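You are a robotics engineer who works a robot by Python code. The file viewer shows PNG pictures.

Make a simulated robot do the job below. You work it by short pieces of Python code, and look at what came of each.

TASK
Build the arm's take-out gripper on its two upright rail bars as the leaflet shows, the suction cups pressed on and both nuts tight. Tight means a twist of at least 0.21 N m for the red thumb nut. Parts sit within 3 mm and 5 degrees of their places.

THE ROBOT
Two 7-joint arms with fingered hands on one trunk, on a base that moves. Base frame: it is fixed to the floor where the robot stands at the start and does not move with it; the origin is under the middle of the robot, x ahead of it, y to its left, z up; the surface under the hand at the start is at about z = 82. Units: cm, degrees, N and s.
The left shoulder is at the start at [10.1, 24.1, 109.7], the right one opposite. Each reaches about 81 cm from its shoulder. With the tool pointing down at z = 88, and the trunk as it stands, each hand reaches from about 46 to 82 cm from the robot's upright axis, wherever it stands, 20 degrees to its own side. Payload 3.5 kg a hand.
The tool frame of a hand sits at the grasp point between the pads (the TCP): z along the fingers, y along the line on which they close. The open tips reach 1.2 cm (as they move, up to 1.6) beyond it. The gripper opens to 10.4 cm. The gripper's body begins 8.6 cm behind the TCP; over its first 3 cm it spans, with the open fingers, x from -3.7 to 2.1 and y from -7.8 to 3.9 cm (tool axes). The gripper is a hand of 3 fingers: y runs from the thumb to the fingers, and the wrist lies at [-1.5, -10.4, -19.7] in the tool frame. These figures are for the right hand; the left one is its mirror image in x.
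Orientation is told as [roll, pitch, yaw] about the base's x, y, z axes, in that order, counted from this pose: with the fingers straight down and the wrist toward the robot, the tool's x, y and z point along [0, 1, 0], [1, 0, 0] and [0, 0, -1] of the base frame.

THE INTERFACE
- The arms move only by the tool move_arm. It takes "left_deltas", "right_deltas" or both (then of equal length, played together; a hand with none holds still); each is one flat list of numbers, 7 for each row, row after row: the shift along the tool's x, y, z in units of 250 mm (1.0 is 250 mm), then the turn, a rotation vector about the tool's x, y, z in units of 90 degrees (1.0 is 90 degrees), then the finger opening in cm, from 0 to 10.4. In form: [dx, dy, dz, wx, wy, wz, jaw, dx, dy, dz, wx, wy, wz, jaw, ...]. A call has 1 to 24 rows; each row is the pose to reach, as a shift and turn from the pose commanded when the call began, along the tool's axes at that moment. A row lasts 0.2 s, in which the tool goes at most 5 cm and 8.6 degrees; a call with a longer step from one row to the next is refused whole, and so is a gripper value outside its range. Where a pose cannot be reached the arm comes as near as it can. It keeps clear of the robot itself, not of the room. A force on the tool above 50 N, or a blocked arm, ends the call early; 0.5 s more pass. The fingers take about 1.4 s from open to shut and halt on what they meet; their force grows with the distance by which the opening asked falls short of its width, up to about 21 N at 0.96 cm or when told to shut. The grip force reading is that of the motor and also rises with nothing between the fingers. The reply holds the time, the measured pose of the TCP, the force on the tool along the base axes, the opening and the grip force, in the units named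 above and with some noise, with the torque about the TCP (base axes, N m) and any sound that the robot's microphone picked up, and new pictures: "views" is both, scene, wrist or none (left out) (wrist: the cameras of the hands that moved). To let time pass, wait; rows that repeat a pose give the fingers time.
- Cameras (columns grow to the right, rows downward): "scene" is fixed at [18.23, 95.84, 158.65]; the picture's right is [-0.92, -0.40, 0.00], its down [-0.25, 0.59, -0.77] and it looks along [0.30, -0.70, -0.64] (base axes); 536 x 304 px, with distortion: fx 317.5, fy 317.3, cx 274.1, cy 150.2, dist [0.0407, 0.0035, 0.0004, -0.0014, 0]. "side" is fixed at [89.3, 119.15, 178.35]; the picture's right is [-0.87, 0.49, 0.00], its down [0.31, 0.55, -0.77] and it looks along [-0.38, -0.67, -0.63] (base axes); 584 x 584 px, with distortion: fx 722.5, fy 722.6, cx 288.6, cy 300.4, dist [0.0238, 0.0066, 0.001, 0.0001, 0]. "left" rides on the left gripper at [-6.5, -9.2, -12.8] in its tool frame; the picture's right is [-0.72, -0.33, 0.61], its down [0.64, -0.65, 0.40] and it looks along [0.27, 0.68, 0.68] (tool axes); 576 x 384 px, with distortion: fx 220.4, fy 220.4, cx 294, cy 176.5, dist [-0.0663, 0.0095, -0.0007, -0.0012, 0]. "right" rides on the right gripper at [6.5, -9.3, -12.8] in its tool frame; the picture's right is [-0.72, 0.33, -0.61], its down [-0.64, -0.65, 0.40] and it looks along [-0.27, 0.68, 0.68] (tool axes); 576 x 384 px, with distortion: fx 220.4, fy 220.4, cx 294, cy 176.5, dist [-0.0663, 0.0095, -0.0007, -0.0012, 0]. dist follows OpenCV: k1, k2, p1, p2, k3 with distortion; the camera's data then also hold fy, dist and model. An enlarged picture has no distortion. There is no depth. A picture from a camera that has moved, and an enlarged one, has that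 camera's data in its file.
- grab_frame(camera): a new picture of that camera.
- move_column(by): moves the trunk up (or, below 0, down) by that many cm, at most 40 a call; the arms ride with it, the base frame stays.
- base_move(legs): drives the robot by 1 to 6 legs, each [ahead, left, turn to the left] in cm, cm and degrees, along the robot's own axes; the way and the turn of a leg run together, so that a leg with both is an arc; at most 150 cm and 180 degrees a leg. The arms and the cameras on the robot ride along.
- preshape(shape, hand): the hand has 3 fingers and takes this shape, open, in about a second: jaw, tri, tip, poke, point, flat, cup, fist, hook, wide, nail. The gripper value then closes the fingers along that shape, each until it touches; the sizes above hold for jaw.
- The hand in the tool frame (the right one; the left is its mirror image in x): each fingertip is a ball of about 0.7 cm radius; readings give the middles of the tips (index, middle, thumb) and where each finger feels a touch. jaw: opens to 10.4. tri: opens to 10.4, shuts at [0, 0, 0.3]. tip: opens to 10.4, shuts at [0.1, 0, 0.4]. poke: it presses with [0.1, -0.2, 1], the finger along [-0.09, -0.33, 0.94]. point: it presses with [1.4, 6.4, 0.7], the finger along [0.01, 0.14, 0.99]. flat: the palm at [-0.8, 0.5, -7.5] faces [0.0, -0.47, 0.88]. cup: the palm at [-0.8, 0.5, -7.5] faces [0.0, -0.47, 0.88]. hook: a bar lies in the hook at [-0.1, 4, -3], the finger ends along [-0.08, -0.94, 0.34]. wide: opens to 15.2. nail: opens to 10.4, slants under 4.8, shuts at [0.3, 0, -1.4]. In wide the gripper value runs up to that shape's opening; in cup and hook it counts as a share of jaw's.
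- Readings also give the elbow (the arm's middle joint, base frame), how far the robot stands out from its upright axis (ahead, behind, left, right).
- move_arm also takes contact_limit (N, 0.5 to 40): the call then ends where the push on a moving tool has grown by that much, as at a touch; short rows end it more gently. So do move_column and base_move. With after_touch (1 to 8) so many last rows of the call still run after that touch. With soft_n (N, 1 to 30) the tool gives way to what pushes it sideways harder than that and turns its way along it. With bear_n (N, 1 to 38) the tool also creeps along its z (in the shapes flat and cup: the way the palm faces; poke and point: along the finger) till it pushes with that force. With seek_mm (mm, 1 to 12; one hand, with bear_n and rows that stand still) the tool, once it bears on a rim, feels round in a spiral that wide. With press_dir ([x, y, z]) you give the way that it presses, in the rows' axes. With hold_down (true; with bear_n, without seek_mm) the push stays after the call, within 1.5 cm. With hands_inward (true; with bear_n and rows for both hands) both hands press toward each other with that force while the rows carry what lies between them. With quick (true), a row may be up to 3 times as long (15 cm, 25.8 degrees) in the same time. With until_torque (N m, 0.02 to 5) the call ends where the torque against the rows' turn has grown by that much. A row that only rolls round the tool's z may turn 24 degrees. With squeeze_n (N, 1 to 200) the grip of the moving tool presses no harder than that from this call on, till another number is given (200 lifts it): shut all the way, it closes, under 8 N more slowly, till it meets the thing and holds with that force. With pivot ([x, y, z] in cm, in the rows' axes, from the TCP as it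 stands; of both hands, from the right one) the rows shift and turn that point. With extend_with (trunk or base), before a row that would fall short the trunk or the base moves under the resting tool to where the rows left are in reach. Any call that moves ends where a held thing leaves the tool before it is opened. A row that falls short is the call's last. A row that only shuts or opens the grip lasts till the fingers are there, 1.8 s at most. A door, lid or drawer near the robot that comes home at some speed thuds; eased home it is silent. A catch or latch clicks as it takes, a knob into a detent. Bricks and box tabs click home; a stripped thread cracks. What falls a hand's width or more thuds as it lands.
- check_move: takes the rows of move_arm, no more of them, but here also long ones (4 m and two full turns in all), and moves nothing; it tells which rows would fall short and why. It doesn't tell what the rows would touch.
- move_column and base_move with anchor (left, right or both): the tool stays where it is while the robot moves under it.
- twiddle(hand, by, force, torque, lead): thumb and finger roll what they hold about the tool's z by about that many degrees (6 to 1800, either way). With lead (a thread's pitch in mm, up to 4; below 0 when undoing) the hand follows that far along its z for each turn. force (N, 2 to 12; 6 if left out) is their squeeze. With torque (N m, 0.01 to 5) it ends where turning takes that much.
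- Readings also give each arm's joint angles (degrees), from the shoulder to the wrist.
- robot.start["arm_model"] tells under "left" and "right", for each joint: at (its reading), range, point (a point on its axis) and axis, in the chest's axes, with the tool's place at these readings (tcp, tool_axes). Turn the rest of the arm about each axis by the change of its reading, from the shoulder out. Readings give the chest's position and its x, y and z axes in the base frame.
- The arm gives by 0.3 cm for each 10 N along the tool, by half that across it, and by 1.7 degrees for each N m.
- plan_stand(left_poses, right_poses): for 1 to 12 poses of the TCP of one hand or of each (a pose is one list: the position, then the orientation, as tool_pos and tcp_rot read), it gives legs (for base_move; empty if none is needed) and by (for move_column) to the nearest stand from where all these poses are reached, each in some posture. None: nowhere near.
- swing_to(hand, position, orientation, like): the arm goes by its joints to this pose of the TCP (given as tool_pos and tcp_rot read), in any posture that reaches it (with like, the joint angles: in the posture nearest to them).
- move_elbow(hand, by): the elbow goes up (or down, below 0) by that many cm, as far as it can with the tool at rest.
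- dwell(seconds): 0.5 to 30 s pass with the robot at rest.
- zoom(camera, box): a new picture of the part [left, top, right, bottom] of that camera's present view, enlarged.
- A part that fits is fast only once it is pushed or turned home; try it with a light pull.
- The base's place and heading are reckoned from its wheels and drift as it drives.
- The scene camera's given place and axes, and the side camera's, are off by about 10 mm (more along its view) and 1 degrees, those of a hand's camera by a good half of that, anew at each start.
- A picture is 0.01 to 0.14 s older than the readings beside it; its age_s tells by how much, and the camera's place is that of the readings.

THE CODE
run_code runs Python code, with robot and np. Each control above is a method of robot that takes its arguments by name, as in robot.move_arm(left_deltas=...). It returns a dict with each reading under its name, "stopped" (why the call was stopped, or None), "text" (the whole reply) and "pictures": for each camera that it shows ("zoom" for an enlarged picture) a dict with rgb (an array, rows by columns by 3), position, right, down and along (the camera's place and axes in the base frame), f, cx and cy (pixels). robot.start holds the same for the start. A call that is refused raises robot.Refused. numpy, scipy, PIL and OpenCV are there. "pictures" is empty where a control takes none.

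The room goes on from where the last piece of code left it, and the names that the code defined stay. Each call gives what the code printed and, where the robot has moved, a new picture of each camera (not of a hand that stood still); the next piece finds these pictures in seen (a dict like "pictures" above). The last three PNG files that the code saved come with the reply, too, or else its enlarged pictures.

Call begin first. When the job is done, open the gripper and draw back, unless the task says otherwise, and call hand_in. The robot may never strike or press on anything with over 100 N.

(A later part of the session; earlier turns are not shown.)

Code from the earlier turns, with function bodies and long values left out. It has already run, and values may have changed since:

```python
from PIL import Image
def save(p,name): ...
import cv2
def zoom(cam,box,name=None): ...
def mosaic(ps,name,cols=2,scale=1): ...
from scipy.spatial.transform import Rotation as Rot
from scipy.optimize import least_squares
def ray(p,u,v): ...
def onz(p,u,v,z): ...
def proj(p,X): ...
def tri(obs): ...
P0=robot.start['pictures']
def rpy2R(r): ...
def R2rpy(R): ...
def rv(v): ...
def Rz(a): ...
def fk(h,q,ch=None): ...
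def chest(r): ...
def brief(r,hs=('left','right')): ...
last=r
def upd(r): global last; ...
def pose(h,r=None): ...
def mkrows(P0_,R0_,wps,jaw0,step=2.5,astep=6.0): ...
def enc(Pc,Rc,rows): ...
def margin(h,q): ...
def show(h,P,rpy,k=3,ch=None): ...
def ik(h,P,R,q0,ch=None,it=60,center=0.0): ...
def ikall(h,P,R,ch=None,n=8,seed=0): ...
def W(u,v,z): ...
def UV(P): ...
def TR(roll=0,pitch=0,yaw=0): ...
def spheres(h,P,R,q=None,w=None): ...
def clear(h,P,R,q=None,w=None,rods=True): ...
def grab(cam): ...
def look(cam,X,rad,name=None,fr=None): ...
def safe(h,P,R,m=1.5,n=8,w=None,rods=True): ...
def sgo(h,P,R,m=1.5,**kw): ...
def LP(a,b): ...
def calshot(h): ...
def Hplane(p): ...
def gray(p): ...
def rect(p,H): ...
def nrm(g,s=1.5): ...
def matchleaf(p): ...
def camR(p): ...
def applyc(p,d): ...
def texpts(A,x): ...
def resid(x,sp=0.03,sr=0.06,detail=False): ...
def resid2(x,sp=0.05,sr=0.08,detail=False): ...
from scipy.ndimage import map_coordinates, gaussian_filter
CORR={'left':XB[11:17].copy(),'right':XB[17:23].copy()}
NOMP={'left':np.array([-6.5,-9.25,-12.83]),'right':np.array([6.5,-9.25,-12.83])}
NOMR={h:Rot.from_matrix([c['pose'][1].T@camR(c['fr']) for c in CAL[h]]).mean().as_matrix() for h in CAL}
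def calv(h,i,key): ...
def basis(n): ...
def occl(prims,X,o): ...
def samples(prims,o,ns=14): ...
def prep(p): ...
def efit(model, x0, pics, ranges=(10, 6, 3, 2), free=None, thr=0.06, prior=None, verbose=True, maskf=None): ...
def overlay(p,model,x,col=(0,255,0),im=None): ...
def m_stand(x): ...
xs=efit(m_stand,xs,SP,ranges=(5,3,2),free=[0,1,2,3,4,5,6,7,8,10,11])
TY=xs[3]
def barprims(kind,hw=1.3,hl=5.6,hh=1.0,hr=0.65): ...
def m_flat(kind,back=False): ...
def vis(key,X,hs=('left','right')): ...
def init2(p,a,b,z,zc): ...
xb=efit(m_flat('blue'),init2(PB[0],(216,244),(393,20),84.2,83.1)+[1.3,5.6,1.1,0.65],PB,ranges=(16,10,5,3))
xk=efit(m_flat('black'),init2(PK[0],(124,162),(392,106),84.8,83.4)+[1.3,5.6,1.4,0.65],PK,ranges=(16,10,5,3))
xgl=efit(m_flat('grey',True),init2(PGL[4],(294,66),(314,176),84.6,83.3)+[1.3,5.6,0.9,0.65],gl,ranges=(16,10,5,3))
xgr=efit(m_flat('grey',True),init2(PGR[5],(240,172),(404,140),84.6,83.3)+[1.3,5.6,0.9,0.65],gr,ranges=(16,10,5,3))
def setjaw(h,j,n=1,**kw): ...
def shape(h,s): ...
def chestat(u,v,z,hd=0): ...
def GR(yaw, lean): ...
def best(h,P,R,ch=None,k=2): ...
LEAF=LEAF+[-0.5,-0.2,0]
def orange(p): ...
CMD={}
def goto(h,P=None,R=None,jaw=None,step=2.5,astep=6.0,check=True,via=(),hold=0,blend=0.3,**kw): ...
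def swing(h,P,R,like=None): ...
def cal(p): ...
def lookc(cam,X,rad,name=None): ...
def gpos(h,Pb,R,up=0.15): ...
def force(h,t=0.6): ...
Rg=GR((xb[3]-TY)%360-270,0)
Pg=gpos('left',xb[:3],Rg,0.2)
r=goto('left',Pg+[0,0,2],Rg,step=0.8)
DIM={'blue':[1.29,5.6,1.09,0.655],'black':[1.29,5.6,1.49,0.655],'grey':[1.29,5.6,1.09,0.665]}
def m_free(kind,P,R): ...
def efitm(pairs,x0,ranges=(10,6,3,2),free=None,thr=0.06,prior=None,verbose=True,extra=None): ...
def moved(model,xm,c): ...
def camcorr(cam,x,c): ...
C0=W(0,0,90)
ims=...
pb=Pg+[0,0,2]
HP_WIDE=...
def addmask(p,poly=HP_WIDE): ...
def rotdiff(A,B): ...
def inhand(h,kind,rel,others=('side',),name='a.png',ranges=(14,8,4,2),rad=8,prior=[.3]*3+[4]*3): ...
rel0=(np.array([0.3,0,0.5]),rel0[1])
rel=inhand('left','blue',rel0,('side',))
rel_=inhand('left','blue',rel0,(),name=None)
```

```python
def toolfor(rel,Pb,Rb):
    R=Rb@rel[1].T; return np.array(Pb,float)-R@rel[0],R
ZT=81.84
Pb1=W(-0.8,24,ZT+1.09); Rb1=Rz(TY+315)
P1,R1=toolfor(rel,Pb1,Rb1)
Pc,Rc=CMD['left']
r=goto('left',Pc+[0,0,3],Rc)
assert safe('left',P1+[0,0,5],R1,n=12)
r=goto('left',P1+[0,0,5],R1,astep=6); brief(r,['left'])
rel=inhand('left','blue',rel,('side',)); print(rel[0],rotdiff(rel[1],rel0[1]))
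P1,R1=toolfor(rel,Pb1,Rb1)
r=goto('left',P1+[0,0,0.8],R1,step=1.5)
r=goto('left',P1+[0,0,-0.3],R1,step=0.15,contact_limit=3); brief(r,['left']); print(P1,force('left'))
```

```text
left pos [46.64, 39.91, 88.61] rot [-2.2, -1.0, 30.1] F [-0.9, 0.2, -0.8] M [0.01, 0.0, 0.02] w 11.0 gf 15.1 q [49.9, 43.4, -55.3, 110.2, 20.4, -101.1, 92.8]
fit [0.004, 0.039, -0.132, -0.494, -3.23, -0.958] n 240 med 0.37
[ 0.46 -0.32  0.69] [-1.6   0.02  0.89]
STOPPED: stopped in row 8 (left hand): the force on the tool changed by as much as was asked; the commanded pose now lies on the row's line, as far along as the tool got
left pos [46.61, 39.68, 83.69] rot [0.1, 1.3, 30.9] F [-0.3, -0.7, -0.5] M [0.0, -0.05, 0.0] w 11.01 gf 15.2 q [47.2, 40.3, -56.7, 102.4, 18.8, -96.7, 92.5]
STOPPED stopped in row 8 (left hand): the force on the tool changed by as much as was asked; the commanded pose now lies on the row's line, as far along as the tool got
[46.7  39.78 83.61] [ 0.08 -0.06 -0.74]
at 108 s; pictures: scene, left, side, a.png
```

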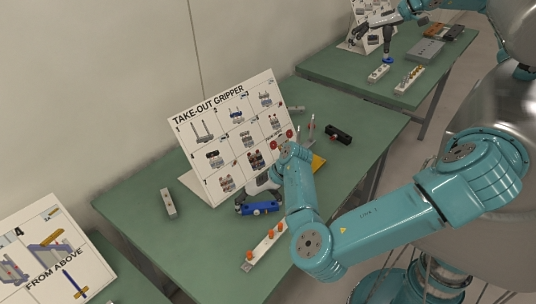

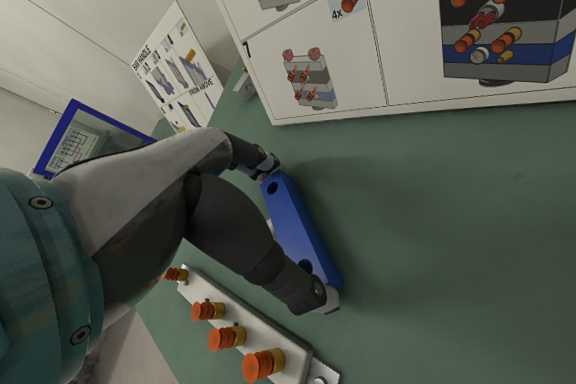

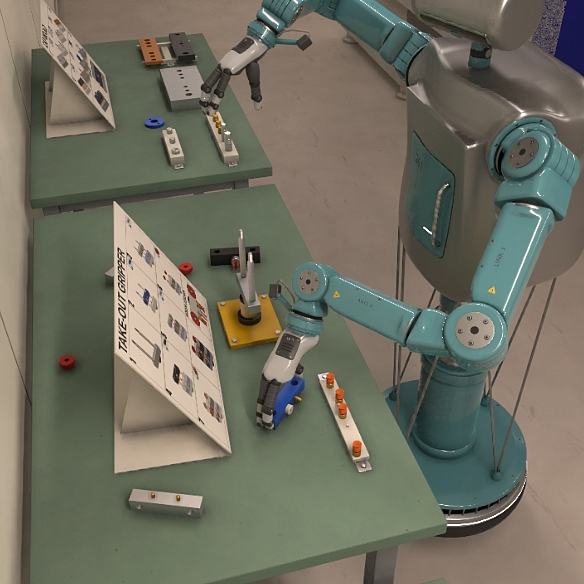

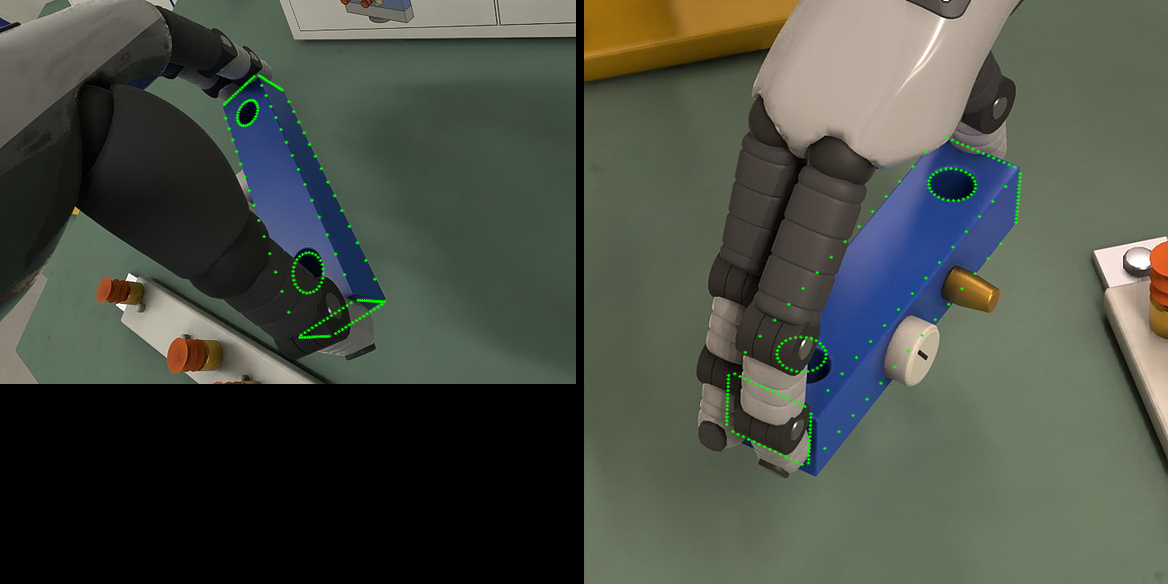

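```python
def handsph(h,P=None,R=None):
    if P is None: P,R=pose(h)
    t=np.array(last[h+'_fingertips']); s=1 if h=='left' else -1; o=[]
    def chain(pts,rs):
        for a,b,r0,r1 in zip(pts[:-1],pts[1:],rs[:-1],rs[1:]):
            for k in np.linspace(0,1,4): o.append((P+R@(np.array(a)*(1-k)+np.array(b)*k),r0*(1-k)+r1*k))
    for k,x0 in((0,-1.0*s),(1,1.3*s)):
        a=t[k]; f=np.clip(a[1]/6.2,0,1.3)
        chain([a,a+[0,1.5-0.7*f,-1.7],[(a[0]+x0)/2,4.6+2.4*f,-4.2],[x0,3,-8.5]],[.85,1.1,1.2,1.4])
    a=t[2]; f=np.clip(-a[1]/6.2,0,1.3)
    chain([a,a+[0,-1.3+1.7*f,-1.9],[0,-3.8-0.9*f,-6],[0,-4,-9.5]],[.85,1.2,1.4,1.9])
    chain([[0.3*s,2,-9],[0.8*s,-3,-11],[1.5*s,-7.1,-15.3],[1.5*s,-10.4,-19.7]],[2.8,3.2,4.6,5.5])
    return o
def addsph(p,hs,own=False):
    m=p.get('mask',np.zeros(p['rgb'].shape[:2],np.uint8)); p['sph']=[x for h in hs for x in handsph(h)]; return p
def sphhid(p,X):
    hid=np.zeros(len(X),bool); D=p['position']-X; D/=np.linalg.norm(D,axis=1)[:,None]
    for c,r in p.get('sph',[]):
        t=np.clip(((c-X)*D).sum(1),0.3,1e9); hid|=np.linalg.norm(X+D*t[:,None]-c,axis=1)<r
    return hid
import inspect
_src='''
def efitm(pairs,x0,ranges=(10,6,3,2),free=None,thr=0.06,prior=None,verbose=True,extra=None):
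    x=np.array(x0,float); free=list(range(len(x))) if free is None else free
    def pts(model,x,p):
        pr,P,R=model(x); o=R.T@(p['position']-P); X,T=samples(pr,o); return pr,o,X,X@R.T+P,T@R.T
    for rg in ranges:
        data=[]
        for model,p in pairs:
            pr,o,Xl,X,T=pts(model,x,p); uv=proj(p,X); t=proj(p,X+T*0.01)-uv; t/=np.linalg.norm(t,axis=1)[:,None]+1e-9; n=t[:,::-1]*[1,-1]
            Hh,Ww=p['rgb'].shape[:2]; ok=~occl(pr,Xl,o)&~sphhid(p,X)&(uv[:,0]>rg+2)&(uv[:,0]<Ww-rg-3)&(uv[:,1]>rg+2)&(uv[:,1]<Hh-rg-3)
            if 'mask' in p: ok&=p['mask'][np.clip(uv[:,1].astype(int),0,Hh-1),np.clip(uv[:,0].astype(int),0,Ww-1)]==0
            idx=np.where(ok)[0]
            if len(idx)==0: continue
            ss=np.arange(-rg-1,rg+1.01,0.25); G=0
            for g in prep(p):
                pr_=0
                for dt in(-2,0,2):
                    Q=uv[idx,None]+n[idx,None]*ss[None,:,None]+t[idx,None]*dt
                    pr_=pr_+map_coordinates(g,[Q[...,1],Q[...,0]],order=1,mode='nearest')/3
                G=G+(pr_[:,8:]-pr_[:,:-8])**2/4
            G=np.sqrt(G/3); s_=ss[4:-4]; Gw=G*np.exp(-(s_/rg)**2*0.7); j=Gw.argmax(1); good=(G[np.arange(len(j)),j]>thr)&(j>0)&(j<len(s_)-1)
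            idx=idx[good]
            if len(idx): data.append((model,p,idx,uv[idx]+n[idx]*s_[j[good]][:,None],n[idx]))
        def f(y):
            z=x.copy();z[free]=y
            o=[((np.atleast_2d(proj(p,pts(model,z,p)[3][idx]))-m)*n).sum(1) for model,p,idx,m,n in data]
            if prior is not None: o.append(((z-np.array(x0))/np.array(prior))[free])
            if extra is not None: o.append(extra(z))
            return np.concatenate(o)
        s=least_squares(f,x[free],loss='cauchy',f_scale=max(0.7,rg/4),max_nfev=15); x[free]=s.x
    if verbose: print('fit',x.round(3).tolist(),'n',len(s.fun),'med',np.median(np.abs(s.fun)).round(2))
    return x
'''
exec(_src)
def overlay(p,model,x,col=(0,255,0),im=None):
    pr,P,R=model(x); o=R.T@(p['position']-P); X,T=samples(pr,o); Xw=X@R.T+P; v=~occl(pr,X,o)&~sphhid(p,Xw); uv=np.atleast_2d(proj(p,Xw[v]))
    im=np.ascontiguousarray(p['rgb'].astype(np.uint8)).copy() if im is None else im
    for u in uv:
        if 0<=u[0]<im.shape[1] and 0<=u[1]<im.shape[0] and not('mask' in p and p['mask'][int(u[1]),int(u[0])]): cv2.circle(im,(int(round(u[0]*8)),int(round(u[1]*8))),7,col,-1,cv2.LINE_AA,3)
    return im
def stands(r): return r
Pc,Rc=pose('left'); r=goto('left',Pc-[0,0,0.1],Rc,check=False)
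r=setjaw('left',13.5,n=2); Pc,Rc=CMD['left']
r=goto('left',Pc+[0,0,8],Rc)
Pm=W(-2,26,93)
assert safe('left',Pm,GR(-45,0),n=10)
r=goto('left',Pm,GR(-45,0),astep=8)
xb1=np.r_[Pb1,TY+315,DIM['blue']]
ps=[addmask(lookc('left',Pb1,8)),addsph(lookc('side',Pb1,8),['left'])]
xb1=efitm([(m_flat('blue'),p) for p in ps],xb1,free=[0,1,3],ranges=(14,8,4,2)); mosaic([overlay(p,m_flat('blue'),xb1) for p in ps],'a.png')
print(UV(xb1[:3]),xb1[3]-TY); brief(last,['left'])
```

```text
fit [46.24, 40.564, 82.93, 301.183, 1.29, 5.6, 1.09, 0.655] n 362 med 0.49
[-0.88 24.56 82.93] 316.1184087062357
left pos [45.49, 42.32, 92.76] rot [-0.1, 0.1, -59.8] F [0.2, 0.0, -0.2] M [-0.03, 0.0, 0.02] w 13.44 gf 0.2 q [51.8, 65.8, -49.3, 103.1, 83.5, -56.4, -17.0]
at 115 s; pictures: scene, left, side, a.png
```

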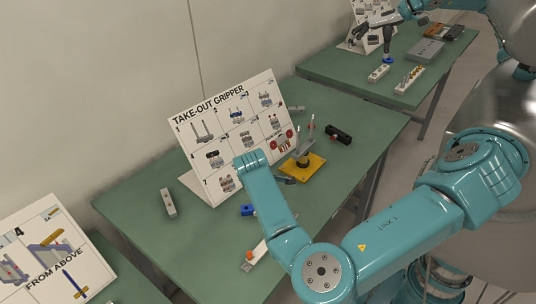

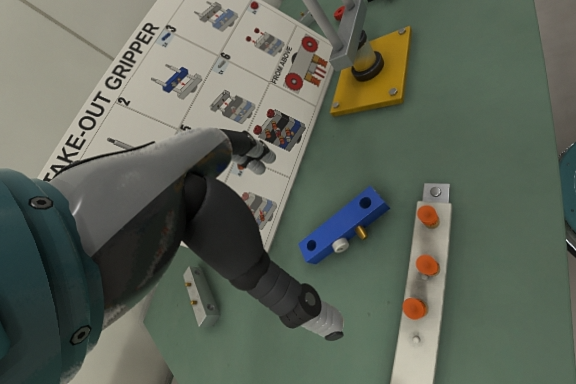

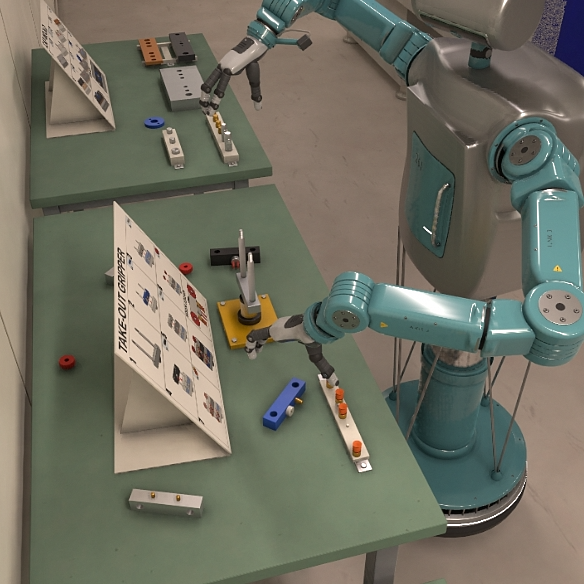

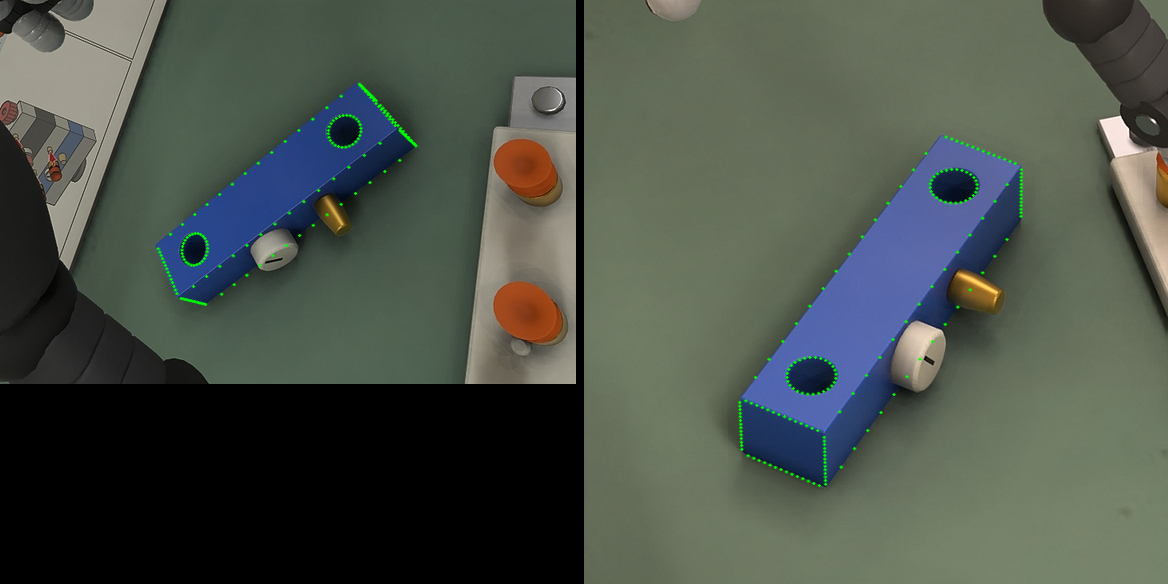

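```python
def gpos(h,Pb,R,up=0.25):
    s=1 if h=='left' else -1
    return np.array(Pb,float)+[0,0,up]-R@[0.25*s,-0.25,0.25]
def mpose(h):
    P,R=pose(h); f=grab(h); Rt=camR(f)@NOMR[h].T; Pt=np.array(f['position'])-Rt@NOMP[h]
    return (P+Pt)/2,Rot.from_matrix([R,Rt]).mean().as_matrix()
def nudge(h,dP,dw=(0,0,0),**kw):
    Pc,Rc=CMD[h]; return goto(h,Pc+np.array(dP,float),rv(dw)@Rc,blend=0,check=False,**kw)
Rg=GR((xb1[3]-TY)-450,-32); Pg=gpos('left',xb1[:3],Rg)
setjaw('left',13.2)
assert safe('left',Pg+[0,0,6],Rg,n=10)
r=goto('left',Pg+[0,0,6],Rg,astep=8); brief(r,['left']); print(mpose('left')[0]-Pg)
r=goto('left',Pg+[0,0,0.5],Rg,step=1.5,contact_limit=5); brief(r,['left']); print(mpose('left')[0]-Pg,pose('left')[0]-Pg)
relw=(Rg.T@(xb1[:3]-Pg),Rg.T@Rz(xb1[3]))
P,R=mpose('left'); rel=inhand('left','blue',(R.T@(xb1[:3]-P),R.T@Rz(xb1[3])),(),prior=[.2]*3+[.3]*3); print(R@(rel[0]-relw[0]))
mosaic([lookc('side',Pg,10),lookc('left',Pg,10)],'b.png')
```

```text
left pos [45.86, 40.79, 89.16] rot [32.4, -0.1, -148.7] F [-0.7, 0.1, 0.7] M [0.0, -0.01, 0.02] w 13.16 gf 0.1 q [54.0, 50.6, -46.8, 72.2, 111.1, -86.6, -135.0]
[0.05 0.04 5.89]
left pos [45.92, 40.84, 83.56] rot [31.8, -0.1, -148.6] F [-0.2, -0.2, -0.1] M [-0.01, 0.05, 0.05] w 13.16 gf 0.1 q [51.0, 46.3, -47.7, 64.3, 108.3, -84.6, -141.7]
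[0.03 0.18 0.35] [0.07 0.11 0.3 ]
fit [0.257, -0.04, 0.044, -0.527, 0.051, -0.611] n 95 med 0.19
[ 0.23 -0.22 -0.3 ]
at 121 s; pictures: scene, left, side, a.png, b.png
```

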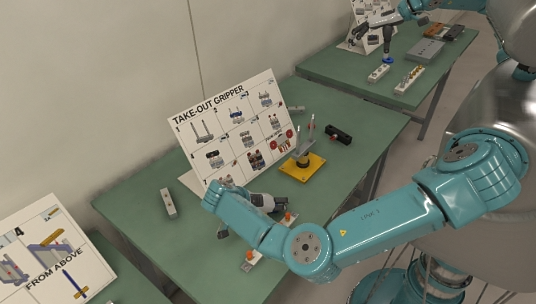

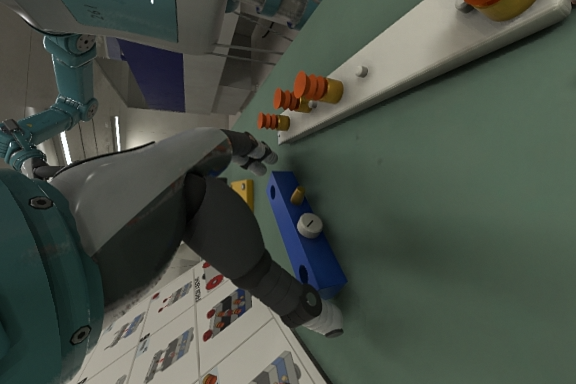

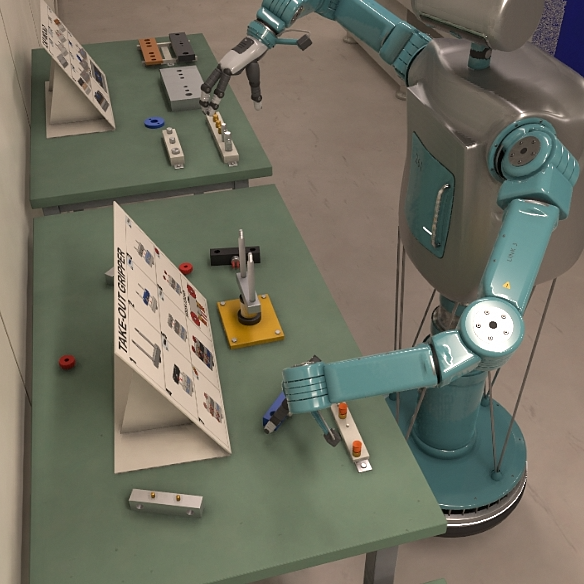

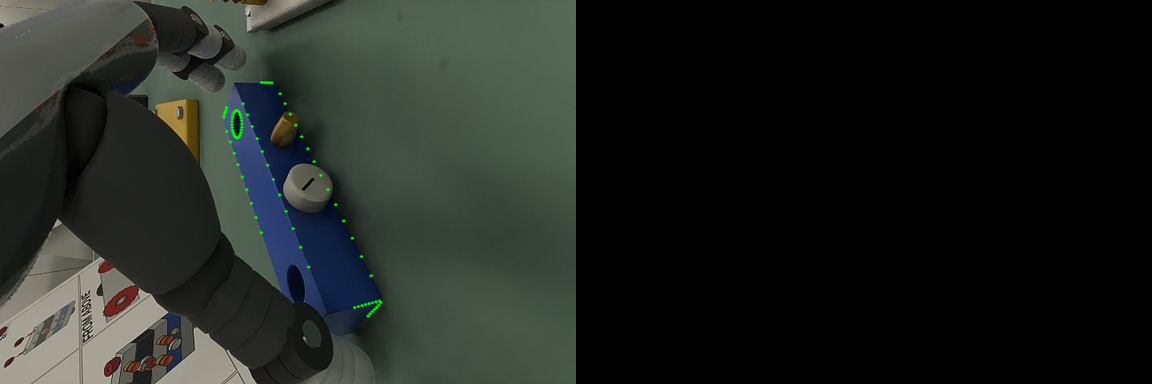

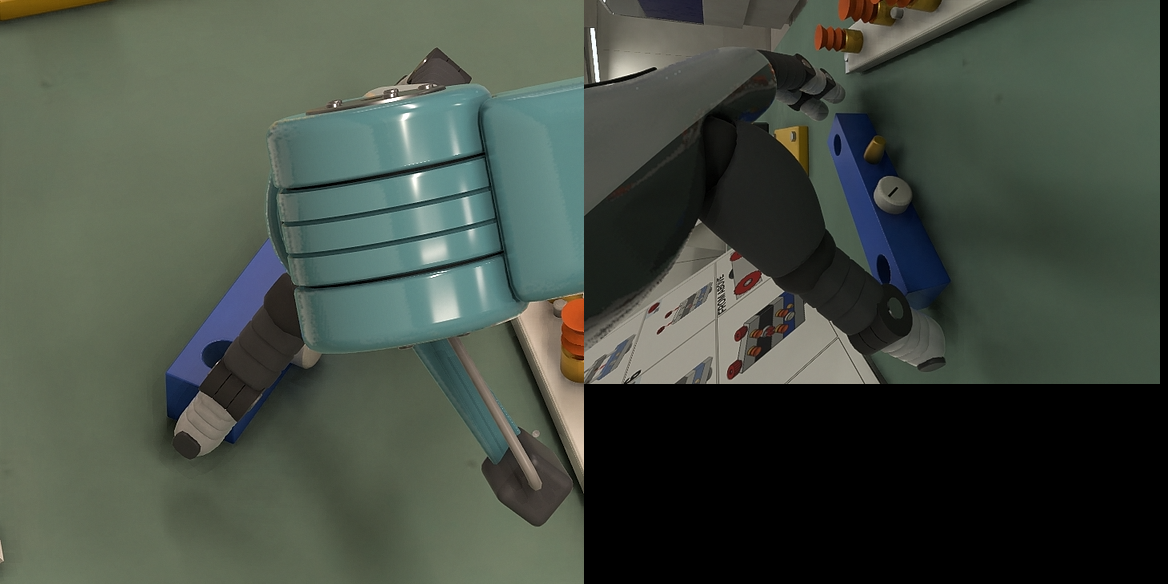

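```python
def lines(r,h,keys=('fingertips','touch','grip_width','gripper_force')):
    print(' ; '.join(l for l in r['text'].split('\n') if any(l.startswith(h+'_'+k) for k in keys)))
r=nudge('left',[0.2,-0.2,-0.33],step=0.2,contact_limit=4); brief(r,['left'])
r=setjaw('left',9.5,n=3,squeeze_n=15); lines(r,'left'); brief(r,['left'])
r=nudge('left',[0,0,2],step=0.7); print(force('left')); lines(last,'left')
def inhand(h,kind,rel,others=('side',),name='a.png',ranges=(14,8,4,2),rad=8,prior=[.3]*3+[4]*3):
    P,R=pose(h); c=P+R@rel[0]; p=addmask(lookc(h,c,rad)); Pt,Rt=p['tool']
    m=m_free(kind,Pt+Rt@rel[0],Rt@rel[1]); ps=[p]+[addsph(lookc(o,c,rad),[h]) for o in others]
    x=efitm([(m,q) for q in ps],np.zeros(6),ranges=ranges,prior=prior)
    _,Pb,Rb=m(x)
    if name: mosaic([overlay(q,m,x) for q in ps],name,2 if len(ps)>1 else 1)
    return (Rt.T@(Pb-Pt),Rt.T@Rb)
rel=inhand('left','blue',relw,()); print(rel[0],rotdiff(rel[1],relw[1]))
```

```text
left pos [46.08, 40.7, 83.42] rot [31.8, -0.1, -148.6] F [0.1, -0.1, -0.5] M [0.0, 0.06, -0.02] w 13.16 gf 0.1 q [51.3, 45.7, -47.8, 63.3, 108.1, -84.6, -142.2]
left_grip_width: 10.03 ; left_gripper_force: 10.7 ; left_fingertips: [[-0.7, 5.14, 0.47], [1.12, 6.58, 0.14], [0.09, -5.71, 0.25]] ; left_touch: [[-0.32, 5.11, 0.81], [1.26, 6.21, 0.13], [0.07, -4.95, -0.88]]
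left pos [46.05, 40.67, 83.45] rot [31.7, 0.1, -148.5] F [-0.06, 0.21, 1.87] M [0.15, -0.13, 0.01] w 10.03 gf 10.7 q [51.2, 45.9, -47.8, 63.8, 107.9, -84.4, -141.8]
[-0.25 -0.02 -1.7 ]
left_grip_width: 9.98 ; left_gripper_force: 12.1 ; left_fingertips: [[-0.72, 5.2, 0.52], [1.09, 6.63, 0.21], [0.17, -5.69, 0.19]] ; left_touch: [[-0.21, 5.09, 0.69], [1.04, 6.12, 0.25], [0.0, -5.01, -0.72]]
fit [0.092, -0.622, -0.082, -5.072, -1.22, 2.97] n 81 med 0.32
[ 0.57 -0.    0.84] [ 0.2   4.96 -3.37]
at 126 s; pictures: scene, left, side, a.png
```

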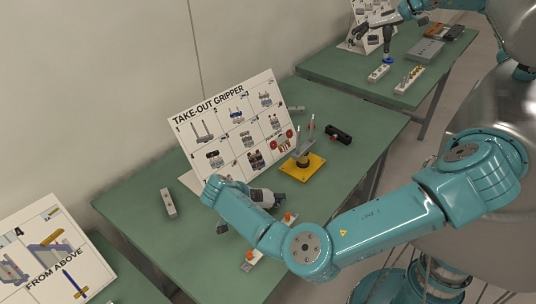

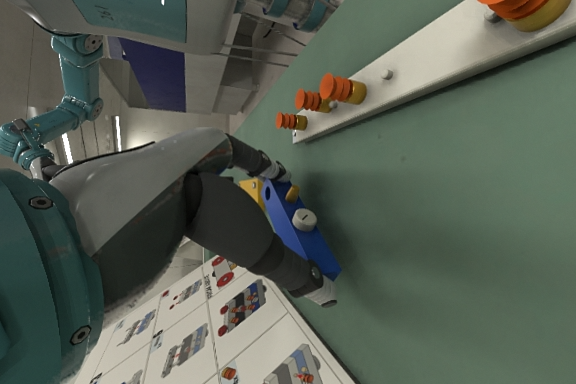

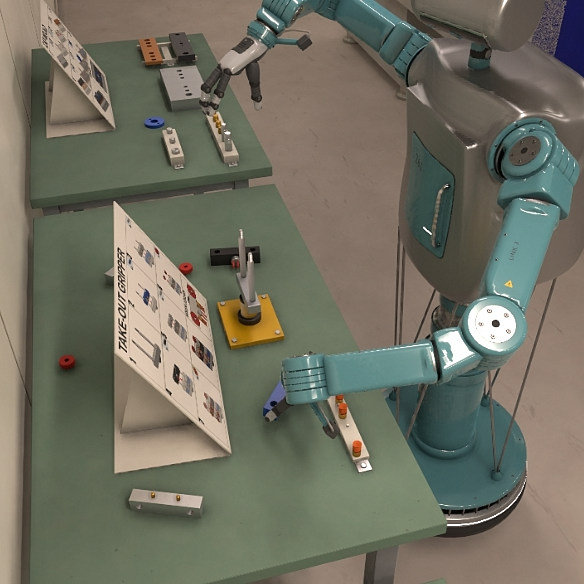

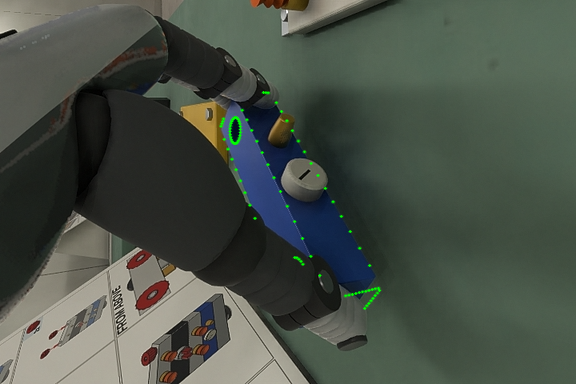

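```python
P,R=pose('left')
mosaic([lookc('left',P+R@[0,5.6,0.3],3),lookc('left',P+R@[0,-5.6,0.3],3),lookc('right',P,7),lookc('side',P,8)],'b.png')
```

```text
at 126 s; pictures: b.png
```

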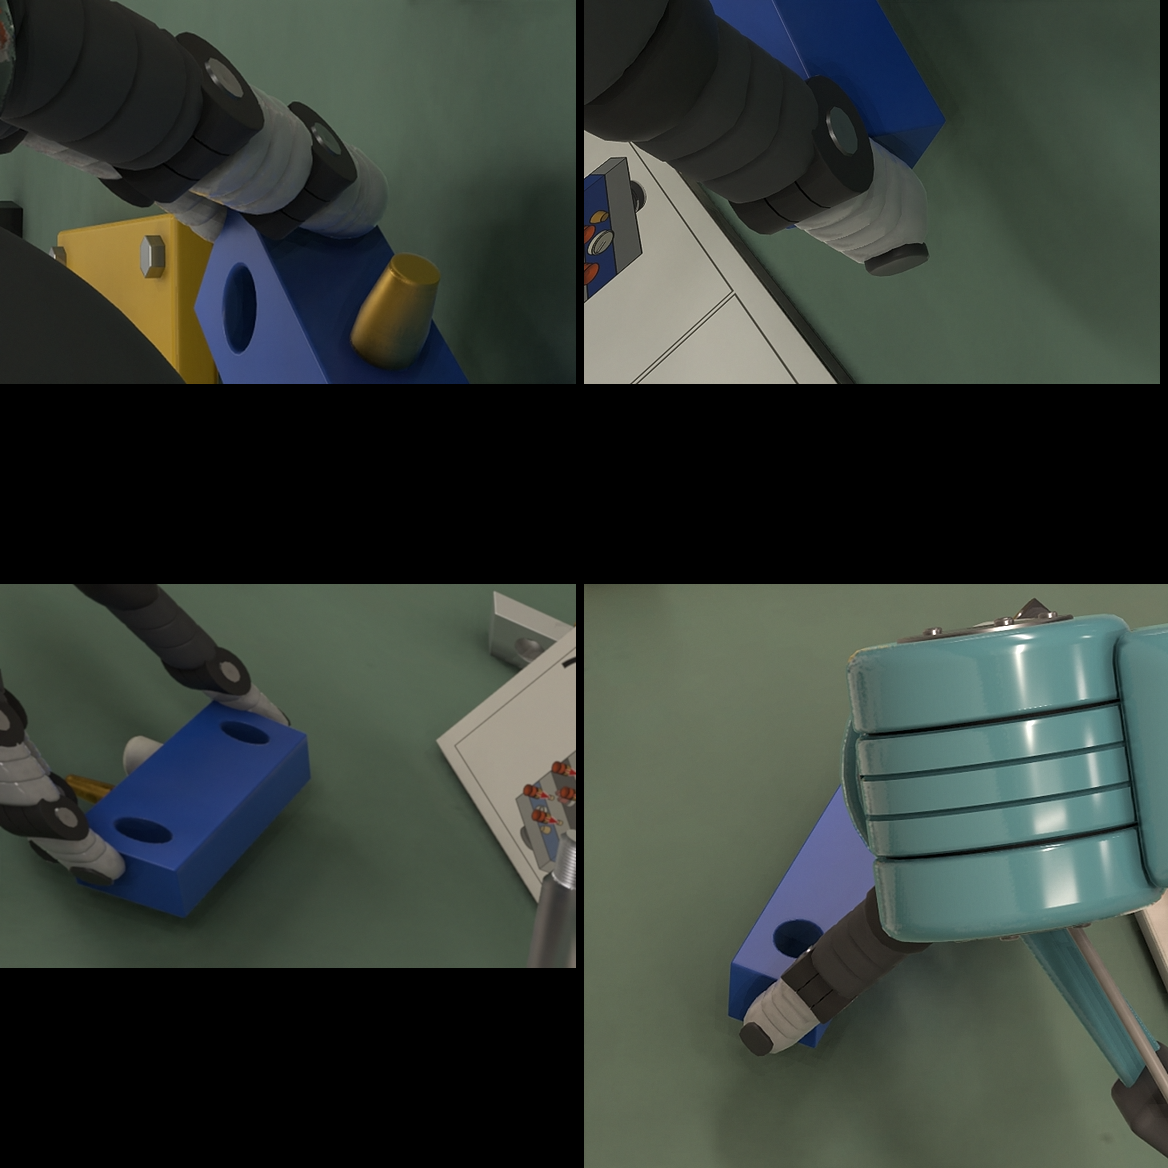

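```python
def tipov(p,h,own=False,im=None):
    P,R=p['tool'] if own else mpose(h); im=np.ascontiguousarray(p['rgb'].astype(np.uint8)).copy() if im is None else im
    for t in last[h+'_fingertips']:
        c=P+R@t; u=proj(p,c); rr=np.linalg.norm(proj(p,c+0.7*np.array(p['right']))-u)
        cv2.circle(im,(int(u[0]),int(u[1])),int(rr),(255,255,0),1,cv2.LINE_AA); cv2.circle(im,(int(u[0]),int(u[1])),2,(255,255,0),-1)
    return im
rel=inhand('left','blue',(np.array([0.7,0,0.9]),rv([0,3,-6])@relw[1]),('right','side'),ranges=(20,14,8,4,2),prior=[.5]*3+[8]*3); print(rel[0],rotdiff(rel[1],relw[1]))
mosaic([tipov(lookc('left',P+R@[0,5.6,0.3],3),'left',True),tipov(lookc('left',P+R@[0,-5.6,0.3],3),'left',True),tipov(lookc('right',P,7),'left'),tipov(lookc('side',P,8),'left')],'b.png')
```

```text
fit [-0.611, -0.101, -0.063, 0.749, -4.038, -0.464] n 243 med 0.49
[0.47 0.57 0.83] [ 2.87  4.62 -3.5 ]
at 126 s; pictures: a.png, b.png
```

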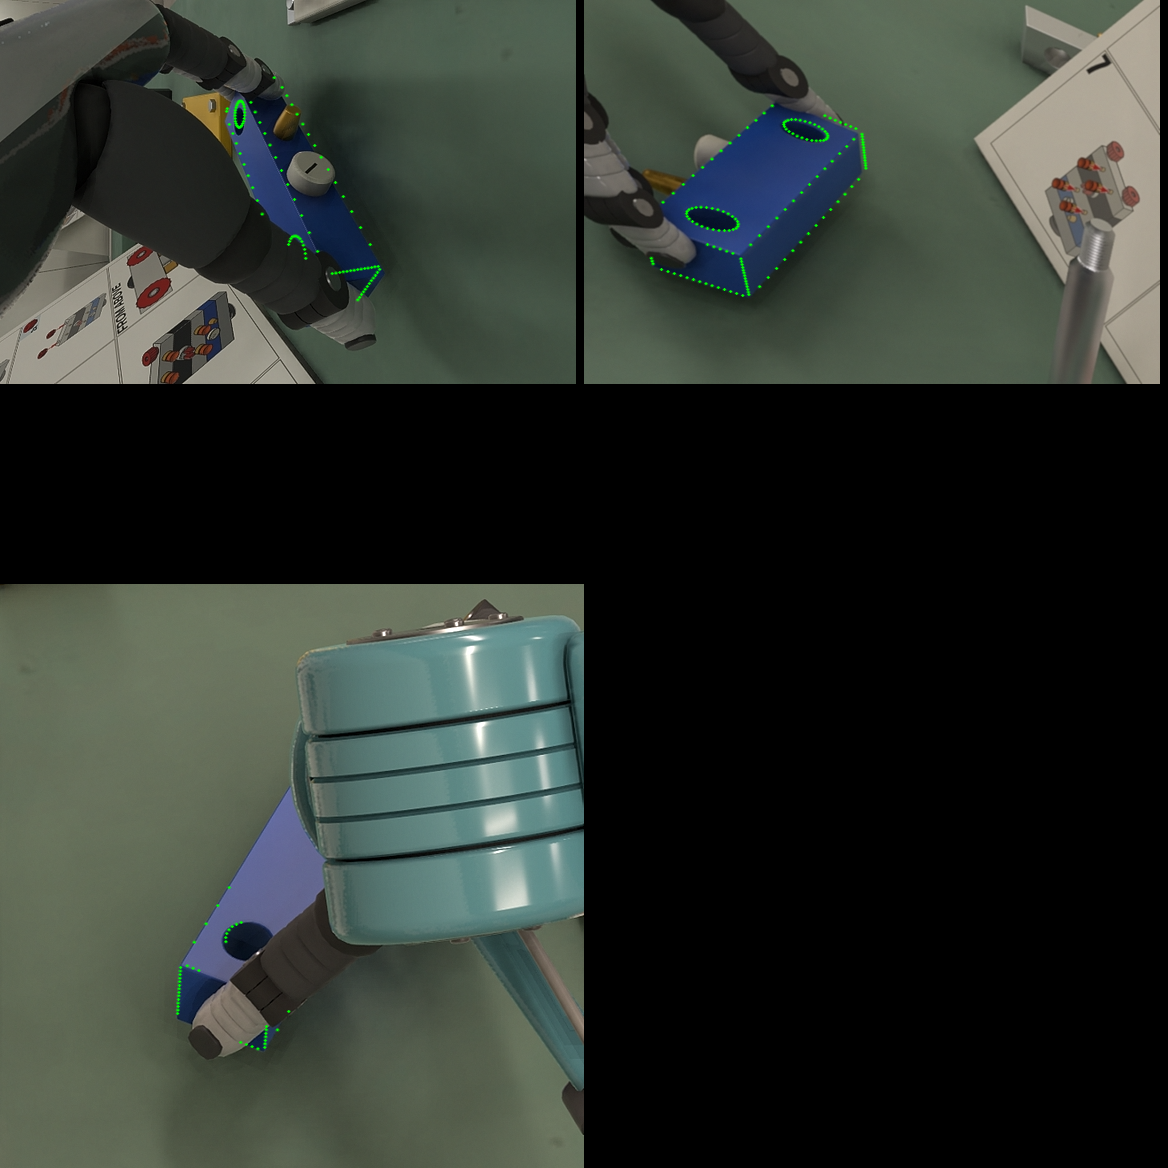

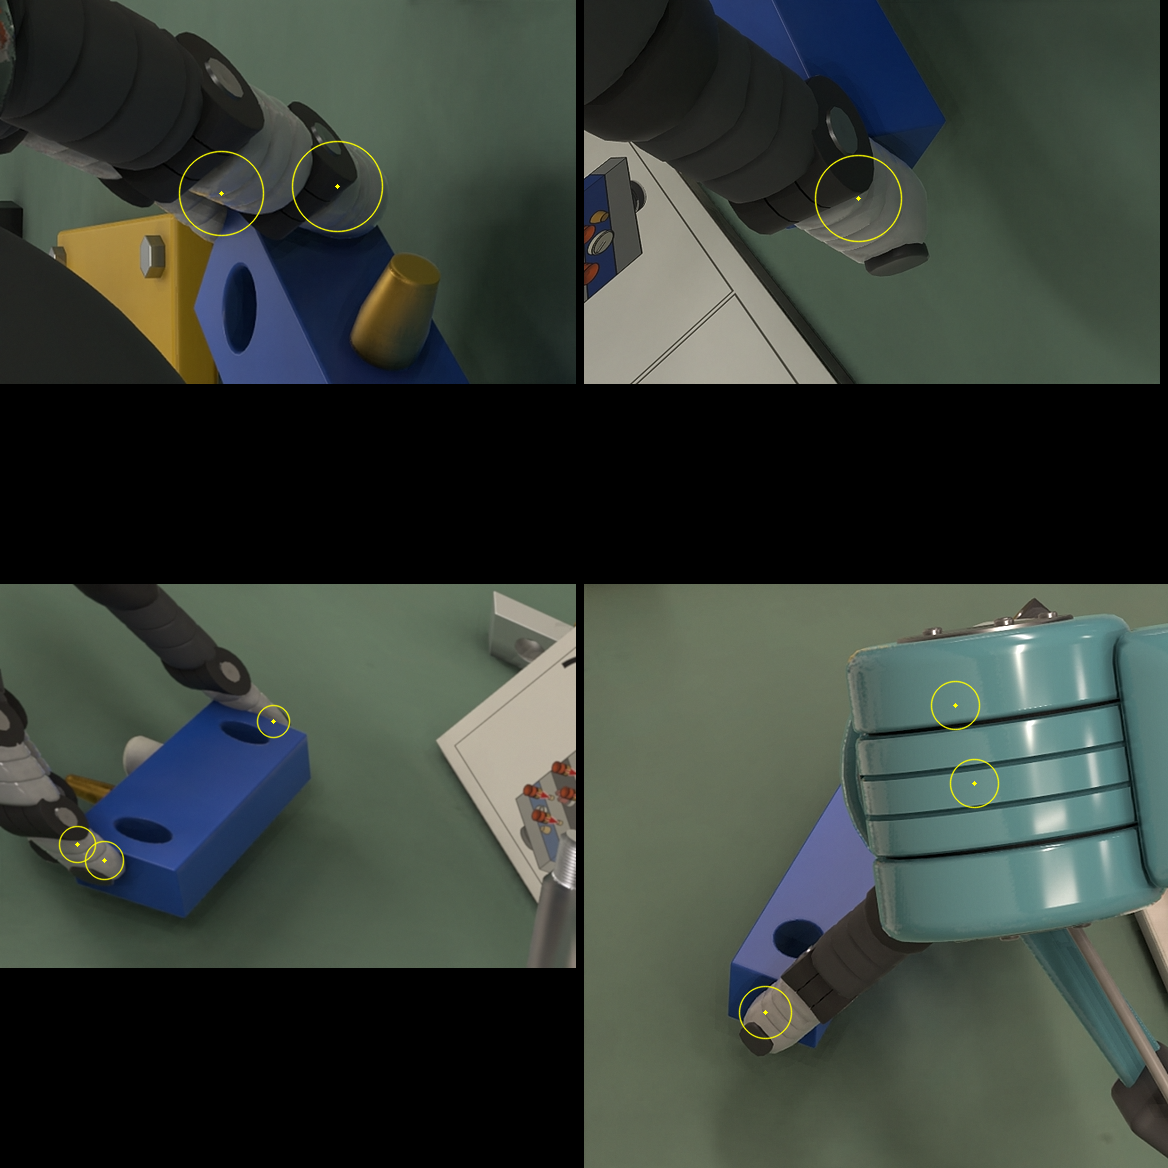

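```python
r=nudge('left',[0,0,-1.3],step=0.5)
r=nudge('left',[0,0,-1.2],step=0.12,contact_limit=2.5); brief(r,['left'])
r=setjaw('left',13.2,n=2); brief(r,['left']); lines(r,'left')
P,R=mpose('left')
ps=[addmask(lookc('left',xb1[:3],8)),addsph(lookc('right',xb1[:3],7),['left']),addsph(lookc('side',xb1[:3],8),['left'])]
x0=xb1.copy(); x0[:2]+=[0.0,-0.7]; x0[3]+=4
for p in ps: x=efitm([(m_flat('blue'),p)],x0,free=[0,1,3],ranges=(24,14,8,4,2)); p['x']=x
mosaic([tipov(p,'left',p['cam']=='left',overlay(p,m_flat('blue'),p['x'])) for p in ps],'a.png')
```

```text
STOPPED: stopped in row 4 (left hand): the force on the tool changed by as much as was asked; the commanded pose now lies on the row's line, as far along as the tool got
left pos [46.11, 40.8, 84.22] rot [31.8, 0.4, -148.6] F [0.0, -0.2, 2.2] M [0.17, -0.22, -0.04] w 10.31 gf 14.6 q [51.2, 46.4, -47.0, 65.3, 107.6, -84.8, -140.8]
STOPPED stopped in row 4 (left hand): the force on the tool changed by as much as was asked; the commanded pose now lies on the row's line, as far along as the tool got
left pos [46.11, 40.8, 84.23] rot [31.8, 0.3, -148.6] F [0.2, -0.14, 0.4] M [-0.01, -0.02, 0.0] w 13.23 gf 0.1 q [51.2, 46.4, -47.0, 65.3, 107.6, -84.9, -140.7]
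left_grip_width: 13.23 ; left_gripper_force: 0.1 ; left_fingertips: [[-0.61, 7.18, -0.56], [1.09, 7.46, -0.46], [0.03, -7.33, -0.59]]
fit [46.685, 39.425, 82.93, 306.549, 1.29, 5.6, 1.09, 0.655] n 131 med 0.29
fit [46.327, 39.817, 82.93, 307.216, 1.29, 5.6, 1.09, 0.655] n 170 med 0.24
fit [46.315, 39.642, 82.93, 306.668, 1.29, 5.6, 1.09, 0.655] n 38 med 0.06
at 130 s; pictures: scene, left, side, a.png
```

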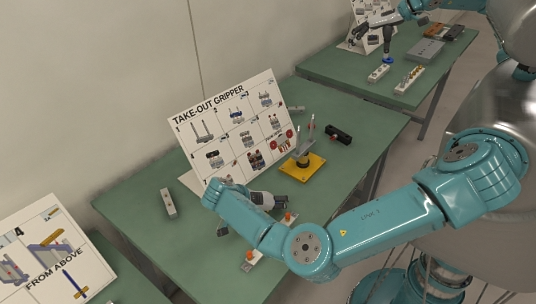

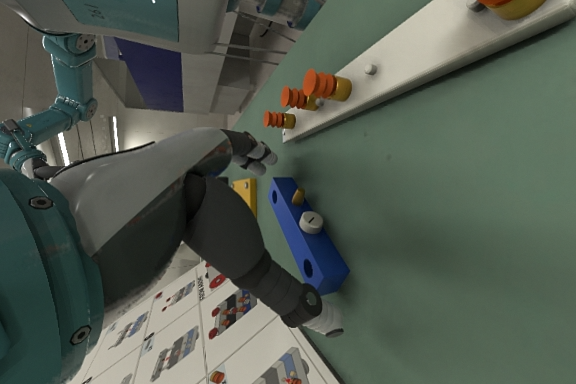

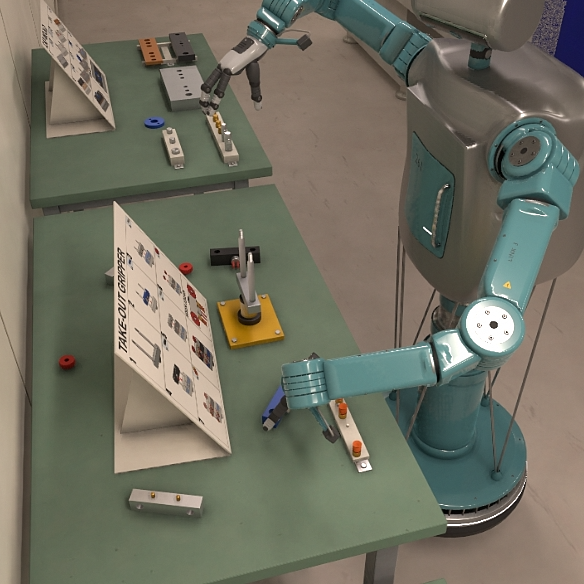

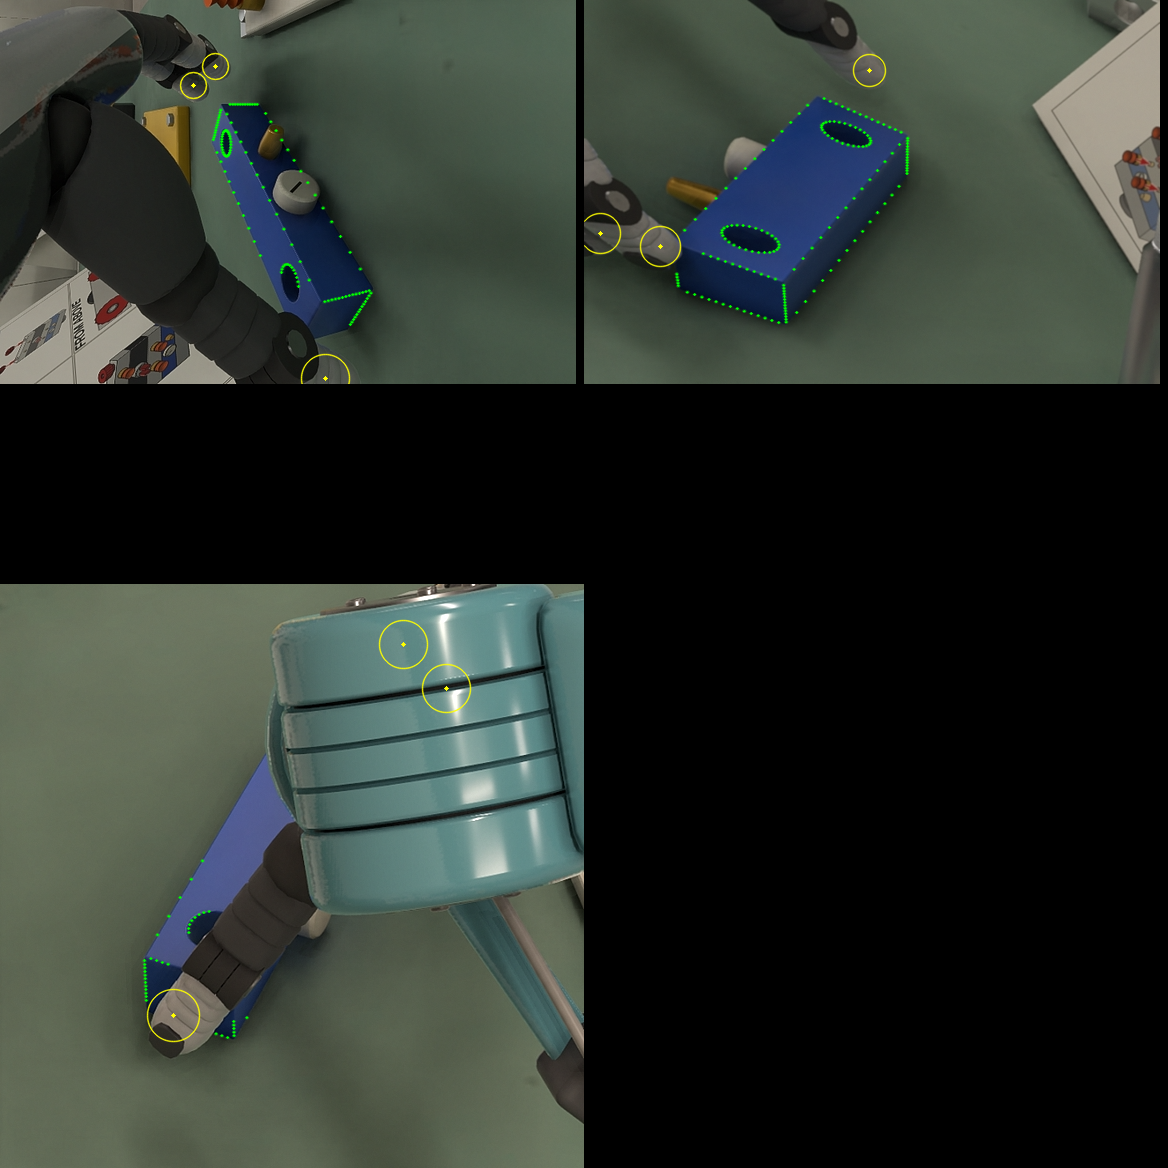

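```python
def relbar(h,kind,Pb,Rb,mask=True,name=None,ranges=(16,8,4,2),poly=None):
    # bar resting on the table, seen by the hand's own camera: returns its pose in the tool frame
    p=lookc(h,Pb,8); p=addmask(p,HP_WIDE if poly is None else poly) if mask else p
    m=m_free(kind,Pb,Rb); x=efitm([(m,p)],np.zeros(6),ranges=ranges,prior=[.5]*3+[.2,.2,3]); _,P,R=m(x); Pt,Rt=p['tool']
    if name: Image.fromarray(tipov(p,h,True,overlay(p,m,x))).save(name)
    return (Rt.T@(P-Pt),Rt.T@R),P,R
def tipsin(h,rel): return np.array([rel[1].T@(np.array(t)-rel[0]) for t in last[h+'_fingertips']])
xb1[:4]=[46.32,39.72,82.93,306.9]
Rg=GR((xb1[3]-TY)-450,-30); Pg=gpos('left',xb1[:3],Rg,0.2)
r=goto('left',Pg+[0.3,0,0.5],Rg,step=0.4,contact_limit=4)
r=setjaw('left',12.6)
rel,Pb,Rb=relbar('left','blue',xb1[:3]+[0.3,0,0.1],Rz(xb1[3]),name='a.png'); print(rel[0]); print(tipsin('left',rel)); brief(last,['left'])
P,R=mpose('left')
mosaic([tipov(lookc('right',P+R@[0,5,0],4),'left'),tipov(lookc('side',P+R@[0,-5,0],4),'left')],'b.png')
```

```text
fit [-0.036, -0.115, -0.087, -0.432, 0.007, -0.178] n 104 med 0.23
[ 0.08 -0.27  0.78]
[[-1.19 -7.03  0.65]
 [ 0.4  -7.19  1.47]
 [-0.59  6.65  0.88]]
left pos [46.16, 39.63, 83.63] rot [30.2, -0.4, -143.3] F [0.07, -0.12, 0.1] M [0.01, 0.01, -0.02] w 12.76 gf 0.2 q [49.7, 46.3, -46.7, 67.7, 106.9, -80.6, -134.4]
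at 132 s; pictures: scene, left, side, a.png, b.png
```

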